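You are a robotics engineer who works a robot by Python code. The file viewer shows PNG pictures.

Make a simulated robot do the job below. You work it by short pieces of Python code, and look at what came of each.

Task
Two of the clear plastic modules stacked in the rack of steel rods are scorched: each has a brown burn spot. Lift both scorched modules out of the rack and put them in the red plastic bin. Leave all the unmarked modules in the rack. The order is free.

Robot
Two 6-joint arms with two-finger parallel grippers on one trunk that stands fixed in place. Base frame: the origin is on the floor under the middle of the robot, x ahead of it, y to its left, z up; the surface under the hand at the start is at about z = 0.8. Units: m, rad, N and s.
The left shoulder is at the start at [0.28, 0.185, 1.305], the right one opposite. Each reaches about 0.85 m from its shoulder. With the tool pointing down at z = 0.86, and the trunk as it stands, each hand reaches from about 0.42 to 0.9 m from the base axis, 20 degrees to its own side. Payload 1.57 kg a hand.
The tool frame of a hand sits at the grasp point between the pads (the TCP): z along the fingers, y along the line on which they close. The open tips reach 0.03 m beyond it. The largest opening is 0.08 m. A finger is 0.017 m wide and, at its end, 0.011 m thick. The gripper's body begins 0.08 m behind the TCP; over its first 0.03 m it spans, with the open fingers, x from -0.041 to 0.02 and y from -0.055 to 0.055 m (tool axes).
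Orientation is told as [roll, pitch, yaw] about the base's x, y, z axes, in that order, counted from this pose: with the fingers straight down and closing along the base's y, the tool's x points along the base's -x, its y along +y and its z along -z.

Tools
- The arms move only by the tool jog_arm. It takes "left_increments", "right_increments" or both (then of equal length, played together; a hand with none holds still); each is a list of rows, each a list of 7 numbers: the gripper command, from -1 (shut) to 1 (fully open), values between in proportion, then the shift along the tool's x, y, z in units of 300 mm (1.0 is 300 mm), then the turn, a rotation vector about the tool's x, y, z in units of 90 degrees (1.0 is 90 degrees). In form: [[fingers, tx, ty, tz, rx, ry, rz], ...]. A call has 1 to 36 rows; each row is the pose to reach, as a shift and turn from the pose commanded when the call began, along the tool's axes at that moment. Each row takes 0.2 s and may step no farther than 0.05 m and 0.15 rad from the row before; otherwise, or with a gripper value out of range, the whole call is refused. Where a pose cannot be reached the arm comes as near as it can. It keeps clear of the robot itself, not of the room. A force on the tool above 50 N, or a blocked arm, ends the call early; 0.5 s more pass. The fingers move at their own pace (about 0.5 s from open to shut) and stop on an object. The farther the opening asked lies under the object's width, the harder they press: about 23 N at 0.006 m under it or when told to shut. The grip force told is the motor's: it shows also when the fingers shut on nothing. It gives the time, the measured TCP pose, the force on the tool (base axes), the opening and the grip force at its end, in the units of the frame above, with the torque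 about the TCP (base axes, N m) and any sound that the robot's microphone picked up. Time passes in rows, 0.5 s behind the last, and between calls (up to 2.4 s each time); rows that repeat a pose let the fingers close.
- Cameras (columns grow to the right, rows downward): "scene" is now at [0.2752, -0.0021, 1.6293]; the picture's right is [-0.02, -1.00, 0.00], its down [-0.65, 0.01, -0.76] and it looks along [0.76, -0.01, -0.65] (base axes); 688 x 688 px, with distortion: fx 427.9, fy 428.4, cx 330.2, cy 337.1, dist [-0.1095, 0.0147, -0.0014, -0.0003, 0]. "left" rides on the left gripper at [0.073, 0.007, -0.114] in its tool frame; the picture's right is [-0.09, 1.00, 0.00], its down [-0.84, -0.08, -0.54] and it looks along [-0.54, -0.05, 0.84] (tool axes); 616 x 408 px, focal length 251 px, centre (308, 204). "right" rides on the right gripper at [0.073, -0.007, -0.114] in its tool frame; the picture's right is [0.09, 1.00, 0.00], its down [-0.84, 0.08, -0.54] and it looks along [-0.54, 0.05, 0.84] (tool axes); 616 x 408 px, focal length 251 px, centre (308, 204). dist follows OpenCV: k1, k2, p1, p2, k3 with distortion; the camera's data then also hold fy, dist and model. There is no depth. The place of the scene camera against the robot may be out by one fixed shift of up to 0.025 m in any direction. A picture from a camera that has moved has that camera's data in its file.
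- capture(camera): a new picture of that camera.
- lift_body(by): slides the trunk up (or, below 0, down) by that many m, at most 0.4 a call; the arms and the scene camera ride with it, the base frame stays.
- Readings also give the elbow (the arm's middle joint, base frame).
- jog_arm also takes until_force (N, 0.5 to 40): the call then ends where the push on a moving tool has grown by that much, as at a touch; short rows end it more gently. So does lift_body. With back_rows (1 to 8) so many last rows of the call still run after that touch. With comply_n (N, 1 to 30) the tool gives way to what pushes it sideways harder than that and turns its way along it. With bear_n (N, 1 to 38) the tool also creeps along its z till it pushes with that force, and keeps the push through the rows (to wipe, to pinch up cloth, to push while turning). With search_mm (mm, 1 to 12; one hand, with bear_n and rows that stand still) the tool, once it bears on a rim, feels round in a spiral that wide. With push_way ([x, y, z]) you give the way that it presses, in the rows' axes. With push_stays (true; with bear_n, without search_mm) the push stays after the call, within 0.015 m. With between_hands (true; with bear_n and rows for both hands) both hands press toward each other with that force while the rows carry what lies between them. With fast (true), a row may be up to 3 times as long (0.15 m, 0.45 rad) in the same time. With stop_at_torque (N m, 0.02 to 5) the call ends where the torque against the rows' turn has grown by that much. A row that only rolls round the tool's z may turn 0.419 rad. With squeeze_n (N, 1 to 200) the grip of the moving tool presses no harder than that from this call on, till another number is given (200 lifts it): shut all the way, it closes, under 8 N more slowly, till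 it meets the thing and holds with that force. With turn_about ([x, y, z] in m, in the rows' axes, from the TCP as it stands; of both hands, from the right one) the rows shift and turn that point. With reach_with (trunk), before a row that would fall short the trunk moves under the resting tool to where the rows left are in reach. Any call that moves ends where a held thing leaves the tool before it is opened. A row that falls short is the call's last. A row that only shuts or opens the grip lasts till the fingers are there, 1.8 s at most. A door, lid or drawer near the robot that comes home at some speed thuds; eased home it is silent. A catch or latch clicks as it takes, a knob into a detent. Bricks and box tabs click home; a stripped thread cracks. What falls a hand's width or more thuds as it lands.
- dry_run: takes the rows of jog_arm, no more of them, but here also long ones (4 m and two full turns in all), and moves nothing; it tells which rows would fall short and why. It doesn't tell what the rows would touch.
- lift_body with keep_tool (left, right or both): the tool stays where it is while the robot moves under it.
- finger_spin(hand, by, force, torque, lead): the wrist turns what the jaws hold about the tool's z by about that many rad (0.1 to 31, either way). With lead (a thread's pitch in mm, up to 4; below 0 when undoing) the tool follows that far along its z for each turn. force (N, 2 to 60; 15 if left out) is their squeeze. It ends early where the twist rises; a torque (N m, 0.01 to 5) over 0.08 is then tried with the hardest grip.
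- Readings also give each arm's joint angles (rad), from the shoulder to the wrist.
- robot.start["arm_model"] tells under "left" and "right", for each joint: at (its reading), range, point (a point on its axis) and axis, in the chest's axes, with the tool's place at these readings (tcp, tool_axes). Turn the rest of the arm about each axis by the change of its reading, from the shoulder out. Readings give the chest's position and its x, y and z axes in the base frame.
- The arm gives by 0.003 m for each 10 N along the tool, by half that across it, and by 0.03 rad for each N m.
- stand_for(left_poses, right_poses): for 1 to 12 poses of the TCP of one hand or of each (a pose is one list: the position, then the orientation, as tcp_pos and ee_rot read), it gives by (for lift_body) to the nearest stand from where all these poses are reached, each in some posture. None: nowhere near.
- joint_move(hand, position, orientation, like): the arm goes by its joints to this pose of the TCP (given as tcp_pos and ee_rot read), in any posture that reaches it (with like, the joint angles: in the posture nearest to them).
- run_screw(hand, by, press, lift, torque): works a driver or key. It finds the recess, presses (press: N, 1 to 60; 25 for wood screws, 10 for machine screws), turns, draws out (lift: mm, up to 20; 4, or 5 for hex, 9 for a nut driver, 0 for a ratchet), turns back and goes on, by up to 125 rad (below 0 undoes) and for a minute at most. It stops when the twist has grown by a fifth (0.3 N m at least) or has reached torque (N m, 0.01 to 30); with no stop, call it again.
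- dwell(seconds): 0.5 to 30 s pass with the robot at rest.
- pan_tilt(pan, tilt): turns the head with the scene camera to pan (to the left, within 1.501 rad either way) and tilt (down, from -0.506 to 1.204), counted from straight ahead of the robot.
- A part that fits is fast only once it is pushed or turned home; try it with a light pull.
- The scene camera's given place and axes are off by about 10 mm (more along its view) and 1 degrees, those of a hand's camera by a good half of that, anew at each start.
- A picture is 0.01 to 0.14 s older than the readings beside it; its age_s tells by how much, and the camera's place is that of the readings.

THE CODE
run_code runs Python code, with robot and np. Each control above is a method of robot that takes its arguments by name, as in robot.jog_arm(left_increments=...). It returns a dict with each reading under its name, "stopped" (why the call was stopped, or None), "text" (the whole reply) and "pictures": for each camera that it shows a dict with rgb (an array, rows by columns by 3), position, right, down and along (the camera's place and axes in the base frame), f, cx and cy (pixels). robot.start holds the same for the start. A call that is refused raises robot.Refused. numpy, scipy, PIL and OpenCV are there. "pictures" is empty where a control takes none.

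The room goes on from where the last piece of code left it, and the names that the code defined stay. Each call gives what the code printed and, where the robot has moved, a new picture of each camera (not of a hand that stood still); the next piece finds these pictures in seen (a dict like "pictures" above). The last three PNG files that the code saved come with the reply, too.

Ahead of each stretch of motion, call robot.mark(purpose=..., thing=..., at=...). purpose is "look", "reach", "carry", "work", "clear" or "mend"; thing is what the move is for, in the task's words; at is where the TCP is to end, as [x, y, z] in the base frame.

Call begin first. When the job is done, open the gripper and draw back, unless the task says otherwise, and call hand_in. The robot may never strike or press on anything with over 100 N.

Request:
begin()

```text
The code runs in /workdir/runs/start0.
clock: 0.0
left_tcp_pos: [0.4123, 0.4307, 1.3755]
left_ee_rot: [0.0, 0.001, 0.001]
left_ft_force: [-0.4, 0.0, 1.1]
left_moment: [0.04, -0.01, -0.02]
left_width: 0.0802
left_finger_force: 0.0
left_joint angles: [1.075, -0.145, 0.0, 1.958, 0.0, 1.328, -1.075]
left_elbow: [0.2757, 0.1737, 1.6364]
right_tcp_pos: [0.5798, -0.1872, 1.4371]
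right_ee_rot: [0.001, -0.001, 0.0]
right_ft_force: [-0.5, -0.3, 0.3]
right_moment: [-0.01, -0.01, -0.01]
right_width: 0.08
right_finger_force: 0.1
right_joint angles: [0.007, -0.086, 0.0, 1.688, 0.0, 1.539, -0.007]
right_elbow: [0.2862, -0.1865, 1.6357]
trunk travel left (down, up): [-0.9, 0.09]
chest position: [0.2801, 0.0005, 1.3052]
chest axes: [[1.0, 0.0, -0.0001], [0.0, 1.0, 0.0], [0.0001, 0.0, 1.0]]
head pan, tilt: [-0.017, 0.707]
at 0 s; pictures: scene, right, left
```

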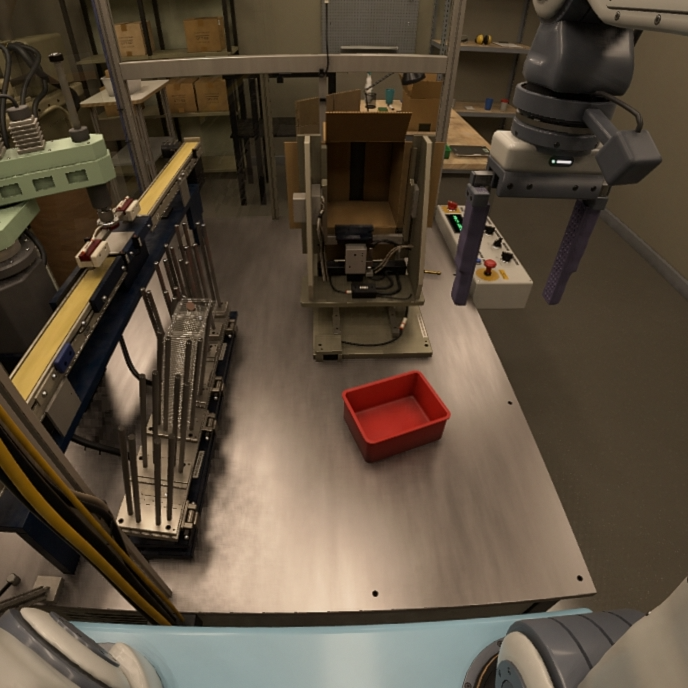

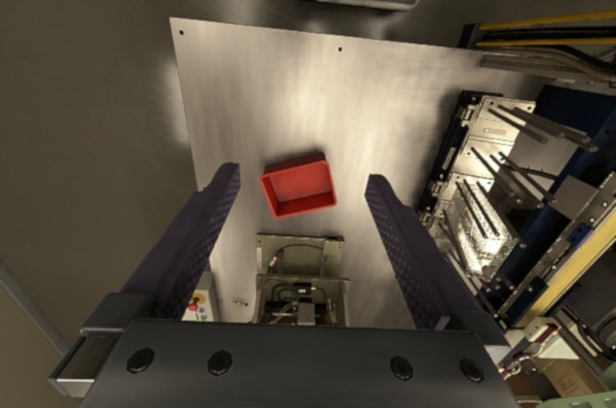

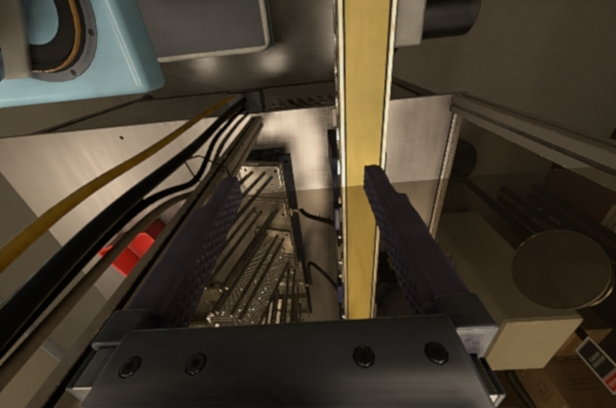

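```python
from PIL import Image
import cv2, json
s=robot.start
print(s.keys())
for k,v in s['pictures'].items():
    print(k,{a:(b if a!='rgb' else b.shape) for a,b in v.items()})
print(s['arm_model'])
def crop(p,box,sc,name):
    im=Image.fromarray(p['rgb'] if isinstance(p,dict) else p).crop(box)
    im=im.resize((int(im.width*sc),int(im.height*sc)),Image.BICUBIC); im.save(name)
crop(s['pictures']['scene'],(90,200,290,580),3.5,'a.png')
crop(s['pictures']['right'],(400,70,600,320),4,'b.png')
crop(s['pictures']['left'],(170,130,370,340),4.5,'c.png')
```

```text
dict_keys(['stopped', 'text', 'clock', 'left_tcp_pos', 'left_ee_rot', 'left_ft_force', 'left_moment', 'left_width', 'left_finger_force', 'left_joint angles', 'left_elbow', 'right_tcp_pos', 'right_ee_rot', 'right_ft_force', 'right_moment', 'right_width', 'right_finger_force', 'right_joint angles', 'right_elbow', 'trunk travel left (down, up)', 'chest position', 'chest axes', 'head pan, tilt', 'pictures', 'arm_model'])
scene {'position': array([ 0.2752, -0.0021,  1.6293]), 'right': array([-0.0183, -0.9998,  0.    ]), 'down': array([-0.65  ,  0.0119, -0.7598]), 'along': array([ 0.7597, -0.0139, -0.6501]), 'f': 427.9, 'cx': 330.2, 'cy': 337.1, 'fy': 428.4, 'dist': array([-0.1095,  0.0147, -0.0014, -0.0003,  0.    ]), 'model': 'radial', 'age_s': 0.018, 'rgb': (688, 688, 3)}
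right {'position': array([ 0.5072, -0.1935,  1.5521]), 'right': array([-9.060e-02,  9.958e-01,  2.000e-04]), 'down': array([0.8369, 0.076 , 0.5421]), 'along': array([ 0.5399,  0.0493, -0.8402]), 'f': 251.0, 'cx': 308.0, 'cy': 204.0, 'age_s': 0.013, 'rgb': (408, 616, 3)}
left {'position': array([0.3393, 0.4375, 1.488 ]), 'right': array([ 9.220e-02,  9.957e-01, -1.000e-04]), 'down': array([ 0.8364, -0.0774,  0.5427]), 'along': array([ 0.5403, -0.0501, -0.8399]), 'f': 251.0, 'cx': 308.0, 'cy': 204.0, 'age_s': 0.021, 'rgb': (408, 616, 3)}
{'left': {'at': [1.07477, -0.14451, 0.0, 1.95808, -0.00017, 1.32802, -1.07477], 'range': [[-1.95477, 1.95477], [-0.31416, 2.70526], [0.0, 0.0], [0.03491, 2.56563], [-2.86234, 2.86234], [-2.00713, 2.00713], [-3.00197, 3.00197]], 'point': [[-0.0001, 0.185, -0.0999], [-0.0001, 0.185, 0.0001], [-0.0069, 0.1725, 0.0977], [-0.0059, 0.1742, 0.3304], [0.0412, 0.2613, 0.3425], [0.1327, 0.4305, 0.2948], [0.1327, 0.4305, 0.2248]], 'axis': [[-0.0001, 0.0, 1.0], [-0.8795, 0.4759, 0.0], [0.0, 0.0, 0.0], [-0.8795, 0.4759, 0.0], [-0.4619, -0.8538, 0.2403], [-0.8795, 0.4759, 0.0001], [0.0, -0.0002, 1.0]], 'slides': [False, False, False, False, False, False, False], 'tcp': [0.1327, 0.4305, 0.0698], 'tool_axes': [[-1.0, 0.0, 0.0], [0.0, 1.0, 0.0002], [0.0, 0.0002, -1.0]]}, 'right': {'at': [0.00698, -0.08604, 0.0, 1.68808, -0.00017, 1.53955, -0.00698], 'range': [[-1.95477, 1.95477], [-0.31416, 2.70526], [0.0, 0.0], [0.03491, 2.56563], [-2.86234, 2.86234], [-2.00713, 2.00713], [-3.00197, 3.00197]], 'point': [[-0.0001, -0.185, -0.0999], [-0.0001, -0.185, 0.0001], [-0.0086, -0.185, 0.0983], [0.007, -0.1851, 0.3305], [0.1013, -0.1857, 0.3631], [0.2994, -0.1871, 0.357], [0.2994, -0.1871, 0.287]], 'axis': [[0.0001, 0.0, -1.0], [0.007, 1.0, 0.0], [0.0, 0.0, 0.0], [0.007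, 1.0, 0.0], [0.9995, -0.007, -0.0311], [0.007, 1.0, -0.0001], [0.0, -0.0001, -1.0]], 'slides': [False, False, False, False, False, False, False], 'tcp': [0.2994, -0.1871, 0.132], 'tool_axes': [[-1.0, 0.0, 0.0], [0.0, 1.0, -0.0001], [0.0, -0.0001, -1.0]]}}
at 0 s; pictures: a.png, b.png, c.png
```

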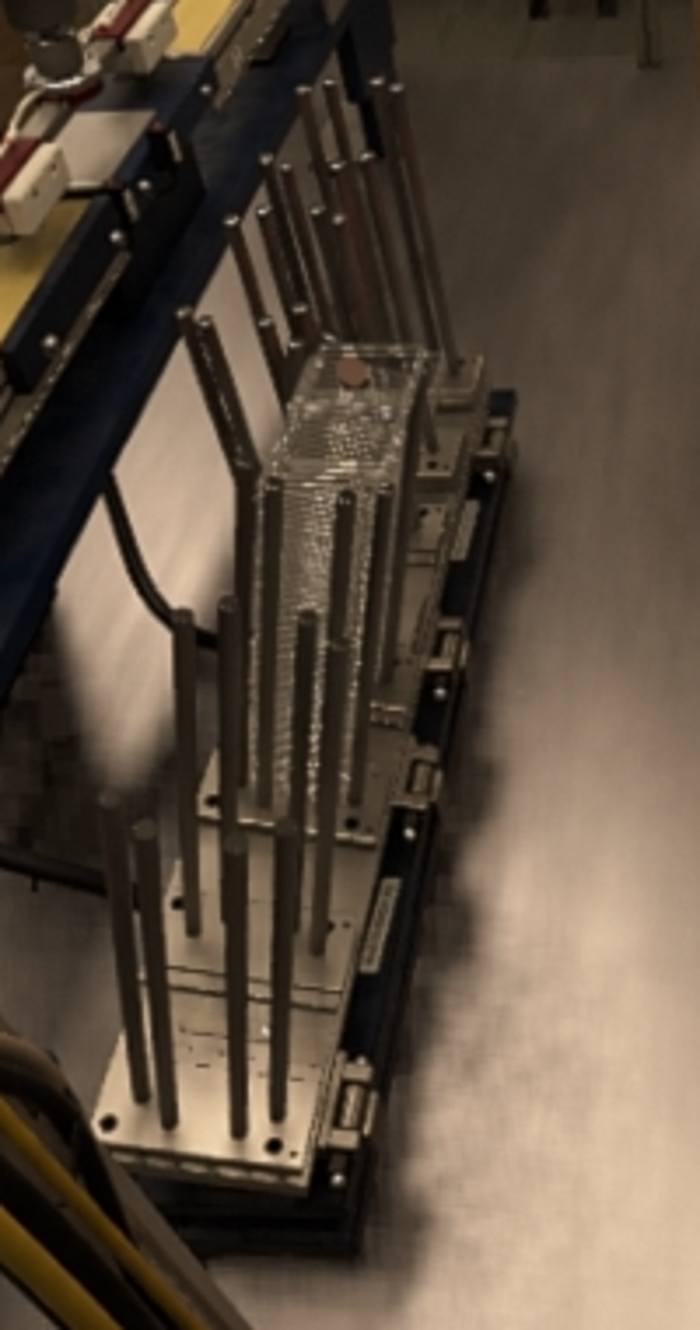

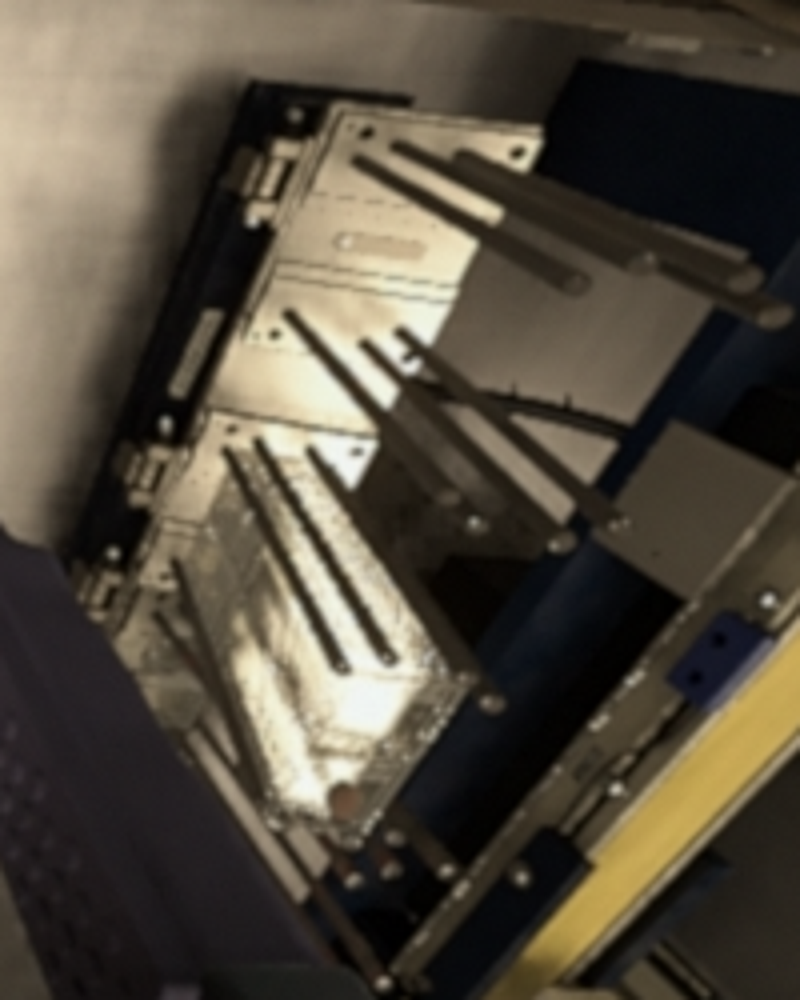

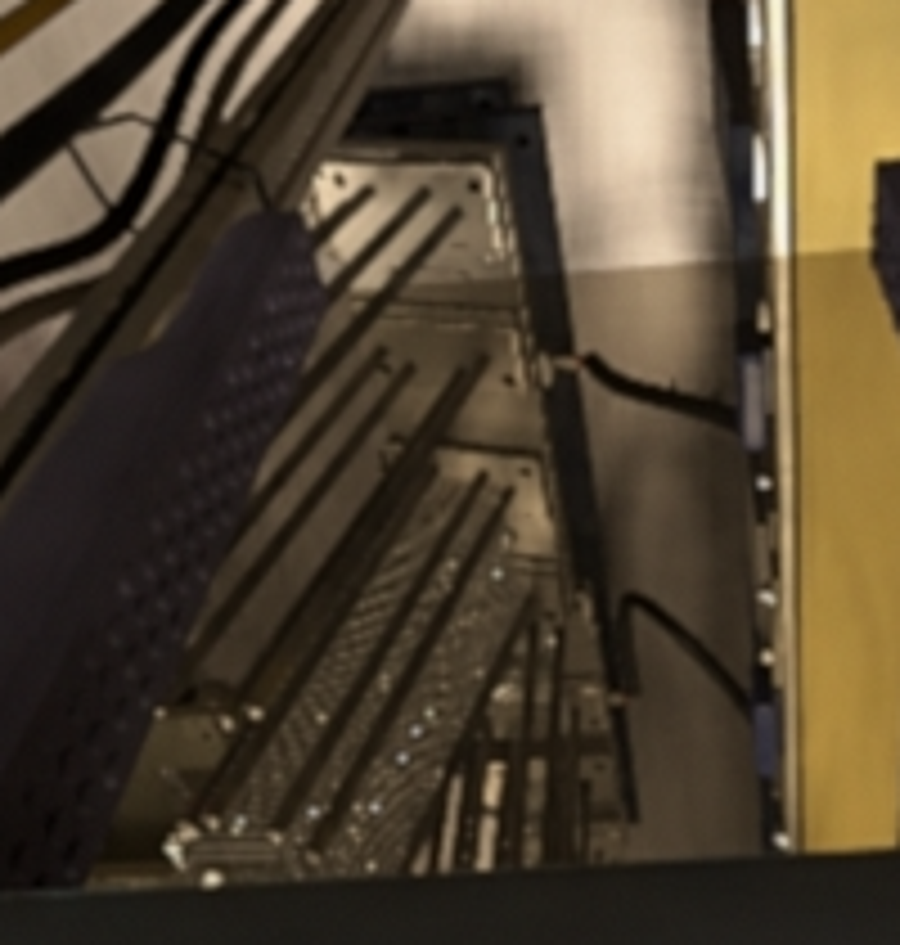

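```python
def ray(p,u,v):
    if 'dist' in p:
        K=np.array([[p['f'],0,p['cx']],[0,p['fy'],p['cy']],[0,0,1]])
        x,y=cv2.undistortPointsIter(np.array([[[u,v]]],float),K,np.array(p['dist']),None,None,(3,100,1e-9))[0,0]
    else:
        x,y=(u-p['cx'])/p['f'],(v-p['cy'])/p['f']
    d=np.array(p['right'])*x+np.array(p['down'])*y+np.array(p['along'])
    return np.array(p['position']),d/np.linalg.norm(d)
def proj(p,P):
    d=np.array(P)-p['position']; z=d@p['along']; x=d@p['right']/z; y=d@p['down']/z
    if 'dist' in p:
        k1,k2,p1,p2,k3=p['dist']; r=x*x+y*y; f=1+k1*r+k2*r*r+k3*r**3
        x,y=x*f+2*p1*x*y+p2*(r+2*x*x),y*f+p1*(r+2*y*y)+2*p2*x*y
        return np.array([p['cx']+p['f']*x,p['cy']+p['fy']*y])
    return np.array([p['cx']+p['f']*x,p['cy']+p['f']*y])
def onz(p,u,v,z):
    o,d=ray(p,u,v); return o+d*(z-o[2])/d[2]
def tri(*obs):
    A=np.zeros((3,3));b=np.zeros(3);R=[]
    for p,u,v in obs:
        o,d=ray(p,u,v);M=np.eye(3)-np.outer(d,d);A+=M;b+=M@o;R.append((o,M))
    X=np.linalg.solve(A,b)
    return X.round(4),[round(float(np.linalg.norm(M@(X-o))),4) for o,M in R]
np.set_printoptions(precision=4,suppress=True)
S0,R0,L0=[s['pictures'][k] for k in('scene','right','left')]
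print('spot',tri((S0,190.6,306.3),(R0,485.75,269.25)))
print('hole',tri((S0,375,593.5),(R0,340,49)))
print('hole2',tri((S0,580,578),(R0,181.5,33)))
print('rack hole',tri((S0,90+108/3.5,200+1122/3.5),(R0,400+517/4,70+152/4),(L0,170+474/4.5,130+186/4.5)))
print('rack hole',tri((S0,90+273/3.5,200+1145/3.5),(R0,400+366/4,70+133/4),(L0,170+340/4.5,130+178/4.5)))
crop(S0,(330,360,470,480),6,'a.png')
crop(R0,(245,140,355,230),7,'b.png')
crop(S0,(140,270,240,400),9,'c.png')
```

```text
spot (array([0.894 , 0.2372, 1.1696]), [0.0058, 0.0058])
hole (array([ 0.5231, -0.099 ,  0.8042]), [0.0148, 0.0148])
hole2 (array([ 0.5234, -0.4812,  0.824 ]), [0.0162, 0.0162])
rack hole (array([0.593 , 0.3368, 0.9452]), [0.0114, 0.0086, 0.0034])
rack hole (array([0.5933, 0.2605, 0.9228]), [0.0125, 0.0086, 0.0048])
at 0 s; pictures: a.png, b.png, c.png
```

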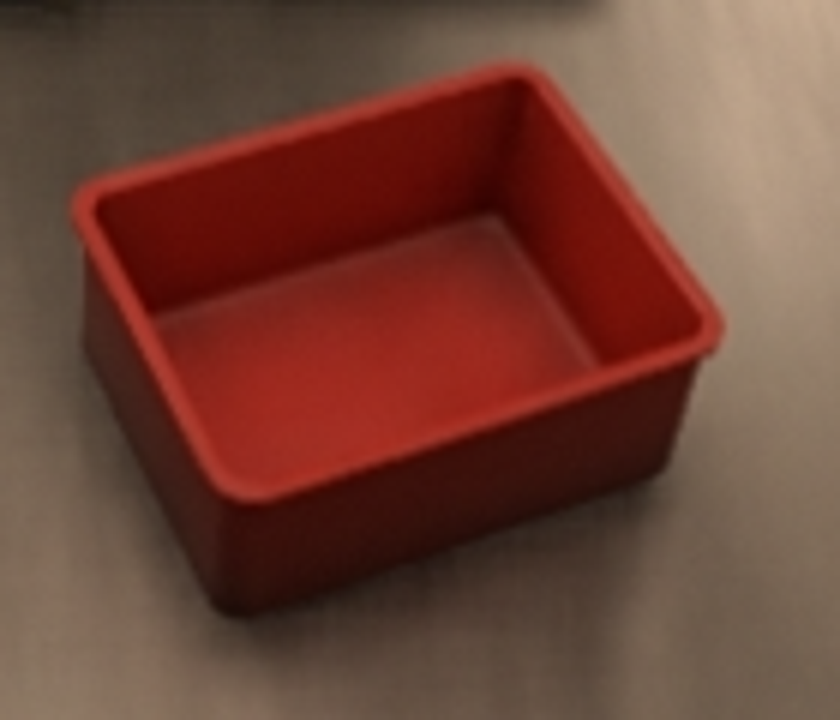

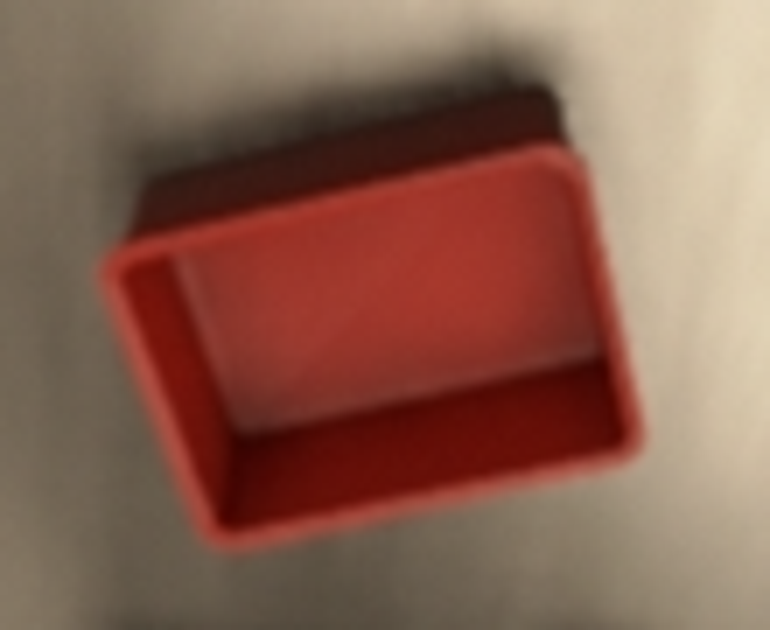

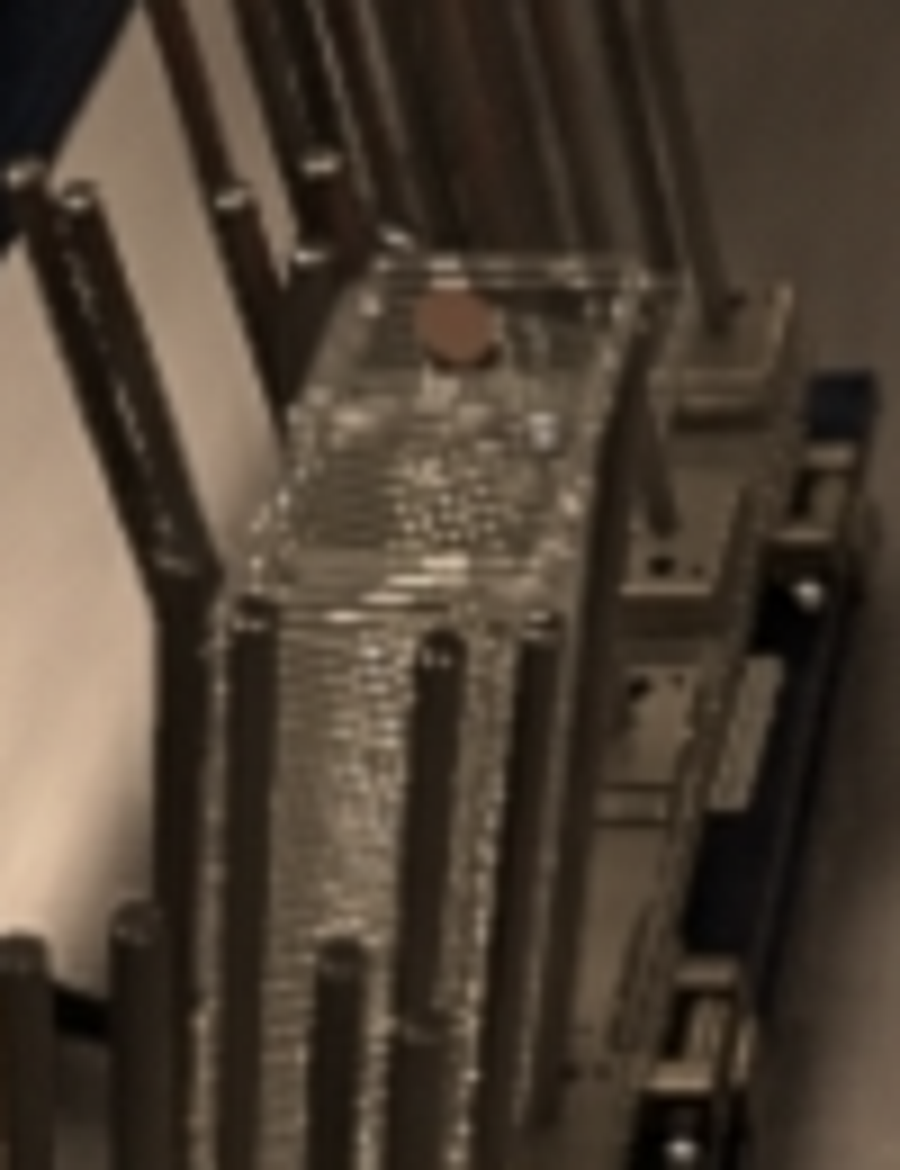

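```python
robot.mark(purpose="look",thing="rack of steel rods with the modules",at=[0.5798,-0.1872,1.4371])
r=robot.pan_tilt(pan=0.45,tilt=0.62)
print(r['text'])
def cap(c,n=6):
    ps=[robot.capture(camera=c)['pictures'][c] for i in range(n)]
    p=dict(ps[-1]); p['rgb']=np.mean([q['rgb'].astype(float) for q in ps],0).round().astype(np.uint8); return p
S1=cap('scene')
print({a:b for a,b in S1.items() if a!='rgb'})
u,v=proj(S1,[0.86,0.24,1.16]);print(u,v)
crop(S1,(int(u-50),int(v-60),int(u+50),int(v+60)),9,'a.png')
```

```text
clock: 1.3
left_tcp_pos: [0.4123, 0.4307, 1.3755]
left_ee_rot: [0.0, 0.001, 0.001]
left_ft_force: [0.1, -0.1, 0.1]
left_moment: [-0.01, 0.01, 0.01]
left_width: 0.0802
left_finger_force: 0.1
left_joint angles: [1.075, -0.145, 0.0, 1.958, 0.0, 1.328, -1.075]
left_elbow: [0.2757, 0.1737, 1.6364]
right_tcp_pos: [0.5798, -0.1872, 1.4371]
right_ee_rot: [0.001, -0.001, 0.0]
right_ft_force: [-0.1, 0.4, 1.3]
right_moment: [0.01, -0.01, 0.0]
right_width: 0.08
right_finger_force: 0.0
right_joint angles: [0.007, -0.086, 0.0, 1.688, 0.0, 1.539, -0.007]
right_elbow: [0.2862, -0.1865, 1.6357]
trunk travel left (down, up): [-0.9, 0.09]
chest position: [0.2801, 0.0005, 1.3052]
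chest axes: [[1.0, 0.0, -0.0001], [0.0, 1.0, 0.0], [0.0001, 0.0, 1.0]]
head pan, tilt: [0.45, 0.621]
{'position': array([0.2685, 0.0524, 1.6395]), 'right': array([ 0.435 , -0.9004,  0.    ]), 'down': array([-0.524 , -0.2532, -0.8132]), 'along': array([ 0.7322,  0.3538, -0.582 ]), 'f': 427.9, 'cx': 330.2, 'cy': 337.1, 'fy': 428.4, 'dist': array([-0.1095,  0.0147, -0.0014, -0.0003,  0.    ]), 'model': 'radial', 'age_s': 0.031}
378.6909655588882 354.93354768257007
at 1 s; pictures: scene, a.png
```

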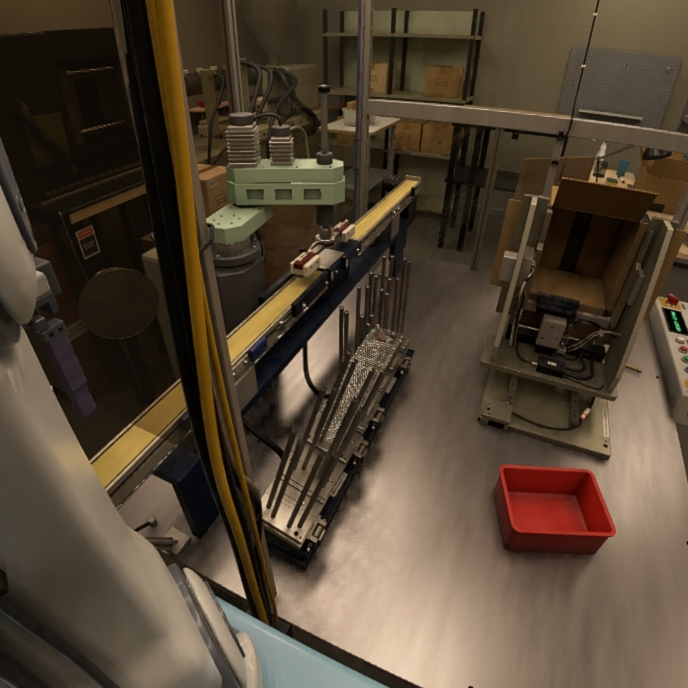

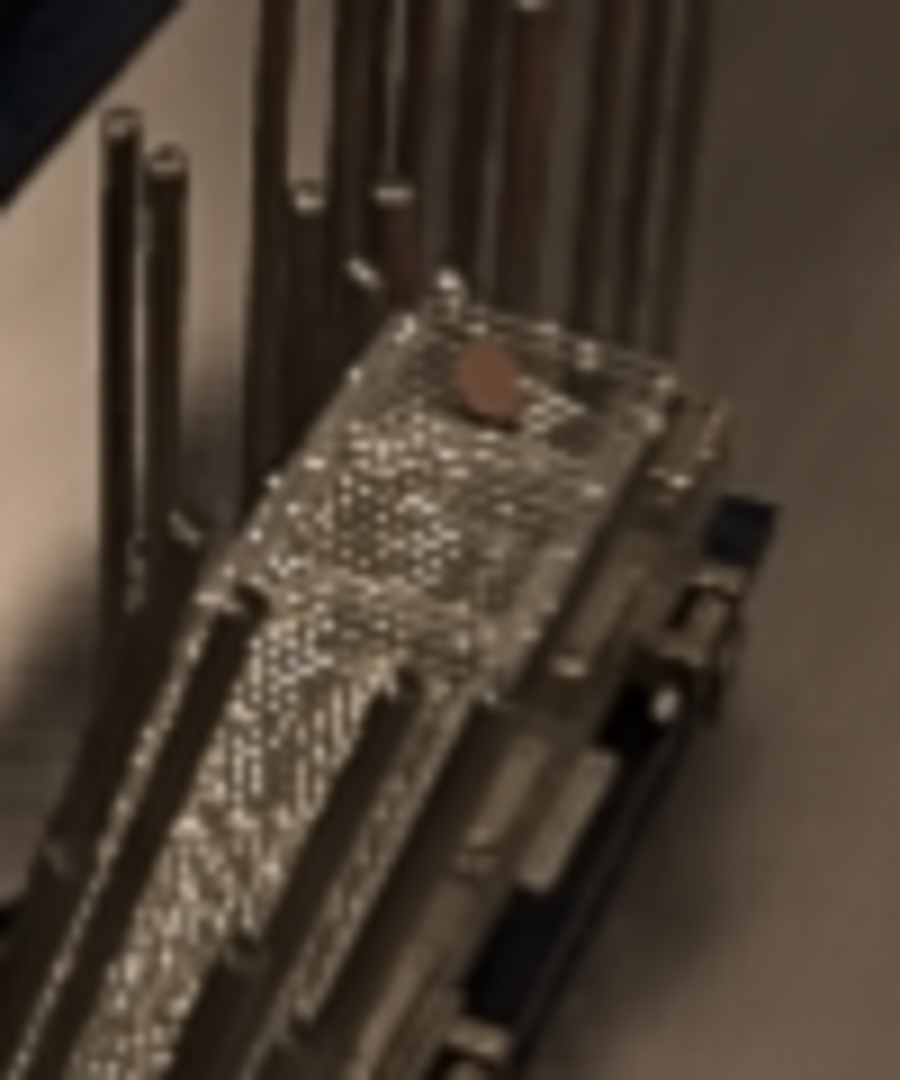

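```python
from scipy.spatial.transform import Rotation as Ro
def onplane(p,u,v,P,n):
    o,d=ray(p,u,v); return o+d*((np.array(P)-o)@n)/(d@n)
n=np.array([0,-np.sin(.27),np.cos(.27)]); P=np.array([0.894,0.237,1.17])
for c in [(378,262),(635,265),(225,600),(560,620)]:
    print(onplane(S0,140+c[0]/9,270+c[1]/9,P,n))
for c in [(410,315),(672,375),(200,595),(490,700)]:
    print('S1',onplane(S1,328+c[0]/9,294+c[1]/9,P,n))
crop(S1,(250,240,430,580),4,'a.png')
R0b=cap('right');crop(R0b,(430,150,580,330),6,'b.png')
print('post',onz(S1,283,628,0.8),onz(S0,185,615,0.8))
for a,b in [((75,197),(640,462)),((530,58),(212,555)),((727,335),(98,262)),((235,507),(572,143))]:
    print('bin',tri((S0,330+a[0]/6,360+a[1]/6),(R0,245+b[0]/7,140+b[1]/7)))
```

```text
[0.9171 0.2595 1.1762]
[0.9333 0.2116 1.163 ]
[0.8099 0.2616 1.1768]
[0.8217 0.2044 1.161 ]
S1 [0.9075 0.2696 1.179 ]
S1 [0.9307 0.2177 1.1647]
S1 [0.801  0.2715 1.1795]
S1 [0.8134 0.216  1.1642]
post [0.4871 0.2512 0.8   ] [0.4976 0.249  0.8   ]
bin (array([ 0.9653, -0.0504,  0.8516]), [0.0094, 0.0094])
bin (array([ 1.0446, -0.2522,  0.8462]), [0.0116, 0.0116])
bin (array([ 0.875 , -0.2997,  0.8666]), [0.0142, 0.0142])
bin (array([ 0.7996, -0.1033,  0.8701]), [0.0126, 0.0126])
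at 1 s; pictures: a.png, b.png
```

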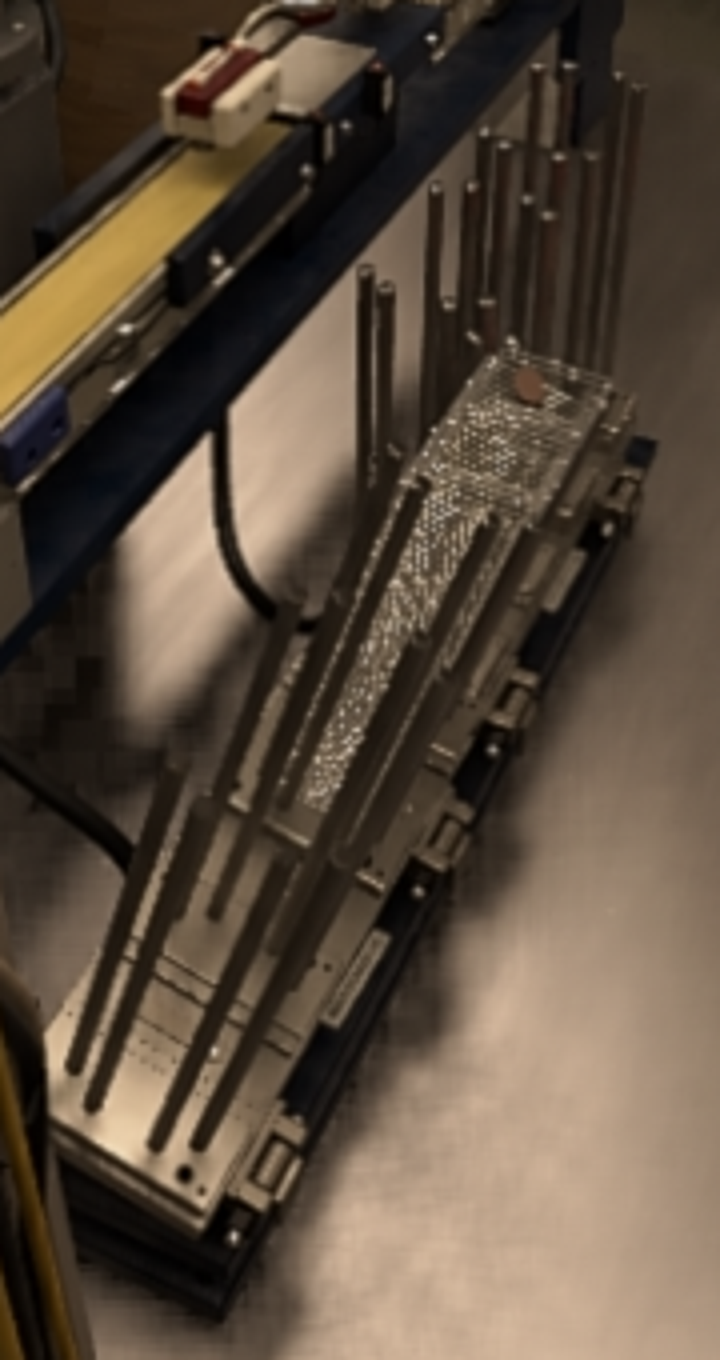

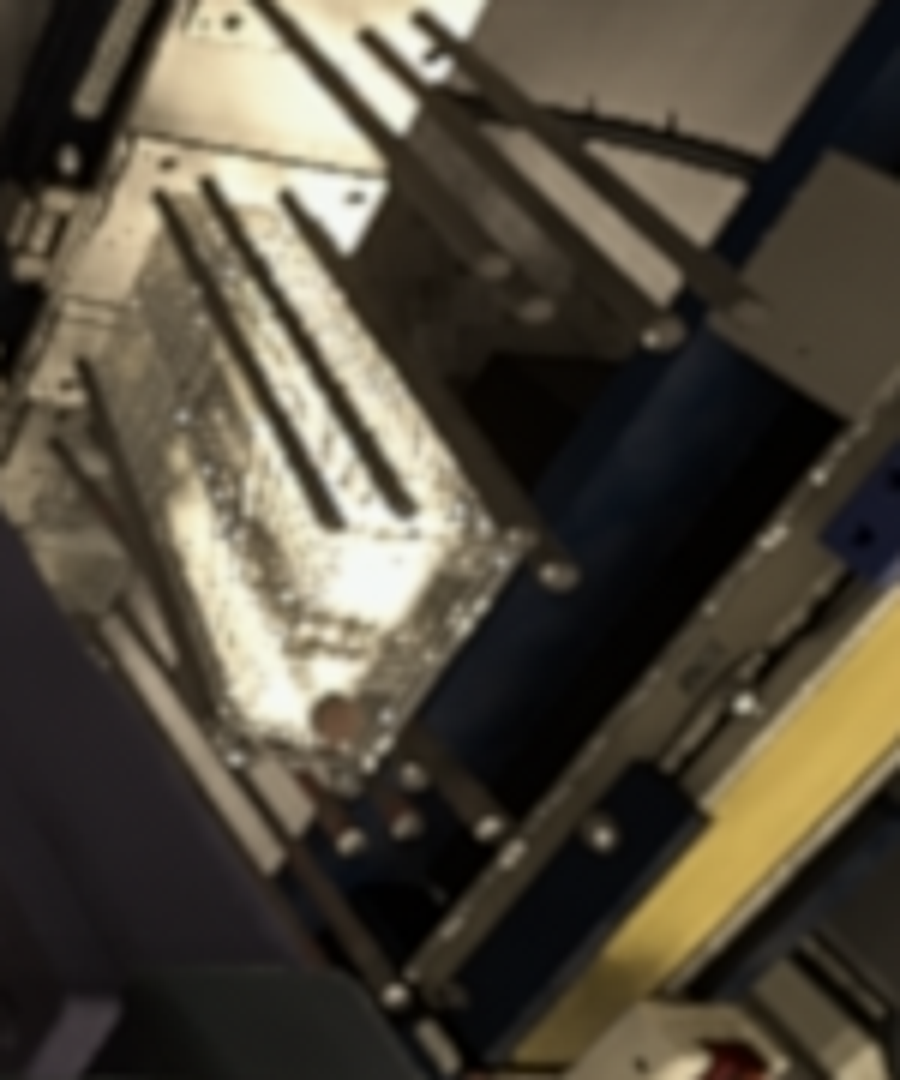

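```python
RB=np.diag([-1.,1,-1])
def rpy2R(e): return Ro.from_euler('xyz',e).as_matrix()@RB
def R2rpy(R): return Ro.from_matrix(R@RB.T).as_euler('xyz')
def frame(tilt,yaw):
    F=Ro.from_euler('xyz',[tilt,0,yaw]).as_matrix(); return F[:,0],F[:,1],F[:,2]
def graspR(a,w,n,th):
    z=-n*np.cos(th)+a*np.sin(th); return np.column_stack([np.cross(w,z),w,z])
cur={'p':np.array(r['right_tcp_pos']),'R':rpy2R(r['right_ee_rot'])}
def row(g,p,R,base=None):
    b=base or cur
    return [float(g)]+list(map(float,b['R'].T@(p-b['p'])/0.3))+list(map(float,Ro.from_matrix(b['R'].T@R).as_rotvec()/(np.pi/2)))
a,w,n=frame(0.27,0.08)
C=np.array([0.862,0.238,1.17])
for th in (10,15,20,25,30):
  for off in (0,-0.02):
    R=graspR(a,w,n,np.radians(th)); p=C+a*off-n*0.006-R[:,2]*0.03
    wr=p-0.225*R[:,2]
    d=robot.dry_run(right_increments=[row(1,p,R),row(1,p+0.05*n,R)])
    print(th,off,round(np.linalg.norm(wr-[.28,-.185,1.305]),3),round(np.linalg.norm(wr+0.05*n-[.28,-.185,1.305]),3),d['text'][:400])
```

```text
10 0 0.656 0.659 right hand would fall short: row 1, 2 (row 1: the arm is stretched; short by 0.048 m and 0.017 rad; no clear posture reaches the last pose from here; it does with the tool turned by [0.401, -0.349, -0.035] rad about the base axes; with reach_with the robot looks for a place from which the rows are in reach)
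10 -0.02 0.639 0.642 right hand would fall short: row 1, 2 (row 1: the arm is stretched; short by 0.022 m and 0.017 rad; no clear posture reaches the last pose from here; it does with the tool turned by [0.401, -0.349, -0.035] rad about the base axes; with reach_with the robot looks for a place from which the rows are in reach)
15 0 0.637 0.64 right hand would fall short: row 1, 2 (row 1: the arm is stretched; short by 0.019 m and 0.017 rad; no clear posture reaches the last pose from here; it does with the tool turned by [0.384, -0.349, 0.0] rad about the base axes; with reach_with the robot looks for a place from which the rows are in reach)
15 -0.02 0.62 0.623 every row is in reach
20 0 0.619 0.622 every row is in reach
20 -0.02 0.602 0.605 every row is in reach
25 0 0.602 0.603 every row is in reach
25 -0.02 0.585 0.587 every row is in reach
30 0 0.586 0.586 every row is in reach
30 -0.02 0.569 0.57 every row is in reach
at 1 s; pictures: scene
```

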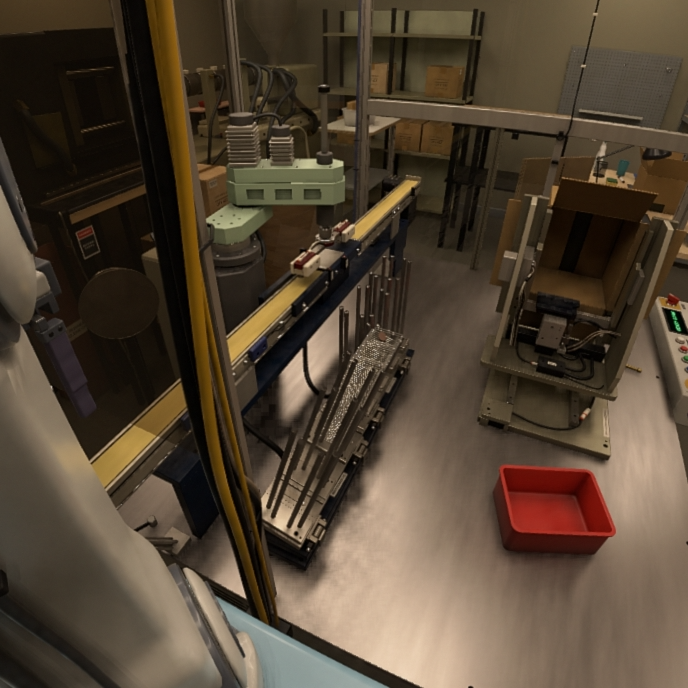

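```python
# hand camera model in the tool frame, from the start picture
Rs=rpy2R(s['right_ee_rot']); ps=np.array(s['right_tcp_pos'])
camT=Rs.T@(R0['position']-ps); camR=Rs.T@np.column_stack([R0['right'],R0['down'],R0['along']])
print(camT,camR)
def camat(p,R):
    M=R@camR; return dict(position=p+R@camT,right=M[:,0],down=M[:,1],along=M[:,2],f=251.,cx=308.,cy=204.)
Rg=graspR(a,w,n,np.radians(20)); print(R2rpy(Rg))
cor=[C+i*0.06*a+j*0.028*w for i in(-1,1) for j in(-1,1)]
for p,e in [([0.78,0.12,1.27],[0.27,-0.25,0.35]),([0.78,0.10,1.27],[0.3,-0.15,0.4]),([0.79,0.13,1.26],[0.35,-0.2,0.3]),(C-0.05*a+0.08*n,R2rpy(Rg))]:
    p=np.array(p);R=rpy2R(e);c=camat(p,R)
    print(p,c['position'],np.linalg.norm(c['position']-C).round(3),np.linalg.norm(p-.225*R[:,2]-[.28,-.185,1.305]).round(3),[proj(c,q).round() for q in cor])
```

```text
[ 0.0725 -0.0062 -0.1151] [[ 0.0906 -0.8374 -0.5391]
 [ 0.9958  0.0765  0.0485]
 [ 0.0007 -0.5412  0.8408]]
[ 0.2864 -0.3359 -0.0168]
[0.78 0.12 1.27] [0.7012 0.0522 1.3579] 0.309 0.552 [array([343., 157.]), array([387., 175.]), array([299., 227.]), array([336., 238.])]
[0.78 0.1  1.27] [0.7147 0.029  1.3661] 0.322 0.568 [array([349., 175.]), array([390., 192.]), array([304., 246.]), array([340., 256.])]
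[0.79 0.13 1.26] [0.7154 0.0595 1.3495] 0.292 0.567 [array([336., 153.]), array([384., 168.]), array([296., 233.]), array([336., 241.])]
[0.8139 0.2127 1.2471] [0.709  0.176  1.3258] 0.227 0.589 [array([272., 100.]), array([352., 107.]), array([276., 203.]), array([327., 207.])]
at 1 s; pictures: none, as the robot has not moved
```

```python
from scipy.spatial.transform import Slerp
from scipy.interpolate import PchipInterpolator
def path(wps,step=0.04,astep=0.12,g=None,nmin=2,ease=True):
    # wps: list of (p,R,g); smooth way from the commanded pose through them
    P=[cur['p']]+[np.array(x[0],float) for x in wps]; Rr=[cur['R']]+[x[1] for x in wps]; G=[cur.get('g',1.0)]+[x[2] for x in wps]
    L=[0]
    for i in range(1,len(P)):
        L.append(L[-1]+max(np.linalg.norm(P[i]-P[i-1])/step,Ro.from_matrix(Rr[i-1].T@Rr[i]).magnitude()/astep,1e-3))
    rv=np.array([Ro.from_matrix(Rr[0].T@x).as_rotvec() for x in Rr])
    if len(P)>2: fp=PchipInterpolator(L,np.array(P)); fr=PchipInterpolator(L,rv)
    else:
        fp=lambda t:P[0]+(P[1]-P[0])*t/L[1]; fr=lambda t:rv[1]*t/L[1]
    N=max(nmin,int(np.ceil(L[-1]))+(1 if ease else 0))
    while True:
        wt=np.ones(N)
        if ease and N>=4: wt[0]=.55;wt[-1]=.4;wt[-2]=.8
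        T=np.cumsum(wt)/wt.sum()*L[-1]
        out=[(fp(t),Rr[0]@Ro.from_rotvec(fr(t)).as_matrix(),float(np.interp(t,L,G))) for t in T]
        q=[(P[0],Rr[0],0)]+out
        if all(np.linalg.norm(q[i+1][0]-q[i][0])<0.049 and Ro.from_matrix(q[i][1].T@q[i+1][1]).magnitude()<0.147 for i in range(N)): return out
        N+=1
def rows(pp): return [row(g,p,R) for p,R,g in pp]
def show(r):
    print('stopped',r['stopped'],'| tcp',r['right_tcp_pos'],r['right_ee_rot'],'F',r['right_ft_force'],'M',r['right_moment'],'w',r['right_width'],'gf',r['right_finger_force'],'q',r['right_joint angles'])
    for l in r['text'].split('\n'):
        if not any(l.startswith(k) for k in('left_','right_','chest','trunk','head')): print('  ',l)
def go(pp,**kw):
    r=robot.jog_arm(right_increments=rows(pp),**kw)
    if r['stopped']: cur.update(p=np.array(r['right_tcp_pos']),R=rpy2R(r['right_ee_rot']))
    else: cur.update(p=pp[-1][0],R=pp[-1][1])
    cur['g']=pp[-1][2]; show(r); return r
pp=path([([0.79,0.13,1.26],rpy2R([0.33,-0.22,0.3]),1.0)])
print(len(pp),robot.dry_run(right_increments=rows(pp))['text'])
robot.mark(purpose="reach",thing="top scorched module",at=[0.79,0.13,1.26])
r=go(pp)
R1=cap('right');r1=r
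crop(R1,(260,120,420,280),6,'a.png')
```

```text
12 every row is in reach
stopped None | tcp [0.7883, 0.1294, 1.2597] [0.327, -0.216, 0.306] F [0.7, 1.0, -0.4] M [0.01, 0.01, 0.01] w 0.08 gf 0.0 q [-0.445, 0.75, 0.0, 1.126, 0.342, 1.033, -0.038]
   clock: 4.2
   right joints allow a turn about the tool's z of: [2.967, -2.967]
at 4 s; pictures: scene, right, a.png
```

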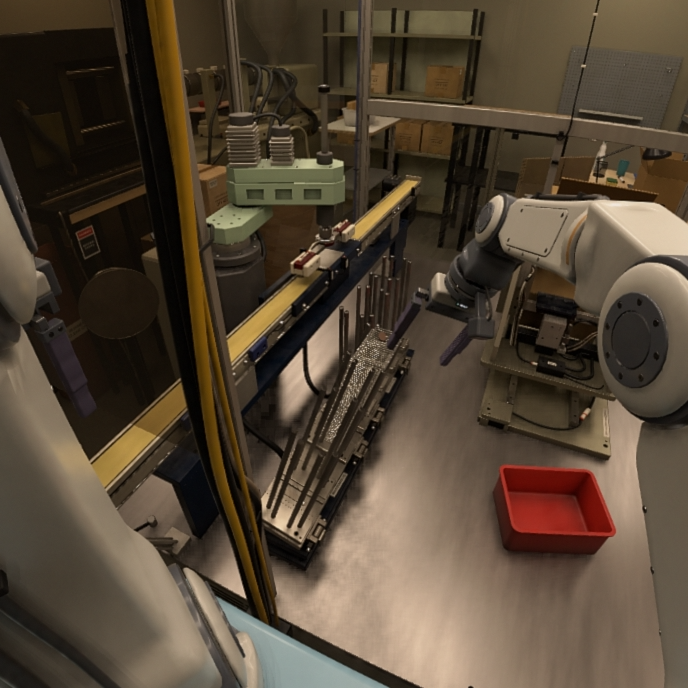

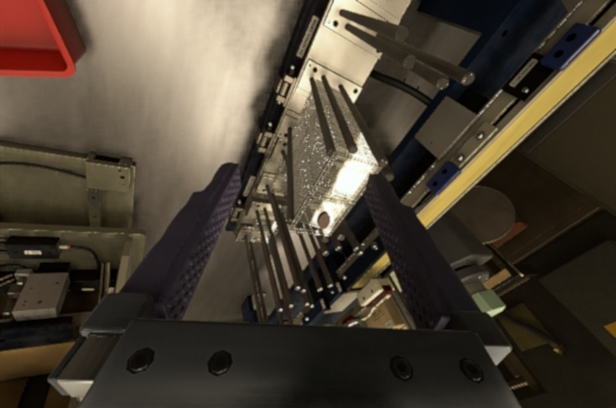

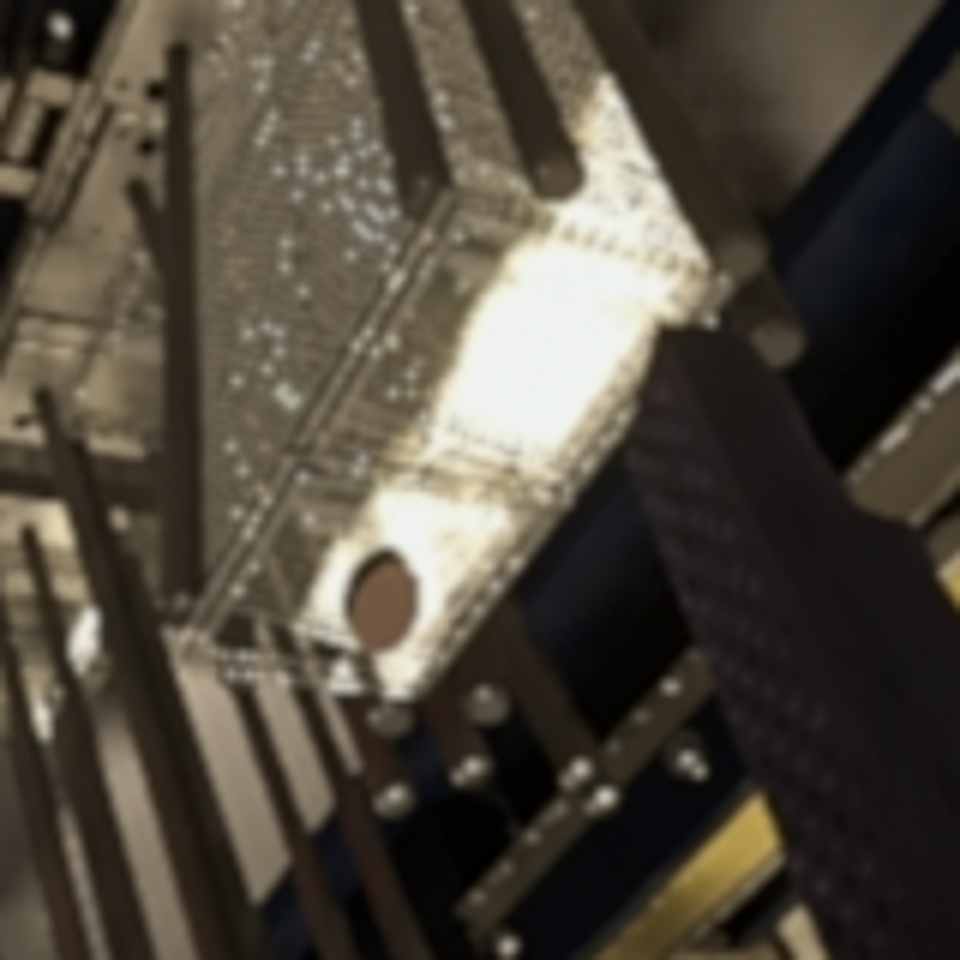

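```python
R1=cap('right',16)
S2=cap('scene',6)
def U(x,y,o=(260,120),k=6): return (o[0]+x/k-0.5,o[1]+y/k-0.5)
print('spot',tri((R1,*U(385,603)),(R0,*U(337,717,(430,150)))))
print('spot',tri((R1,*U(385,603)),(R0,*U(337,717,(430,150))),(S1,*U(488,378,(328,294),9))))
print('spot',tri((R1,*U(385,603)),(S1,*U(488,378,(328,294),9))))
im=np.rot90(R1['rgb'],2)
crop(im,(616-400,408-260,616-270,408-60),6,'a.png')
crop(im,(616-360,408-250,616-280,408-170),12,'b.png')
crop(S2,(330,270,500,400),6,'c.png')
```

```text
spot (array([0.9061, 0.2508, 1.1521]), [0.0022, 0.0022])
spot (array([0.9074, 0.2509, 1.1575]), [0.003, 0.0071, 0.01])
spot (array([0.9097, 0.252 , 1.1599]), [0.0065, 0.0065])
at 4 s; pictures: a.png, b.png, c.png
```

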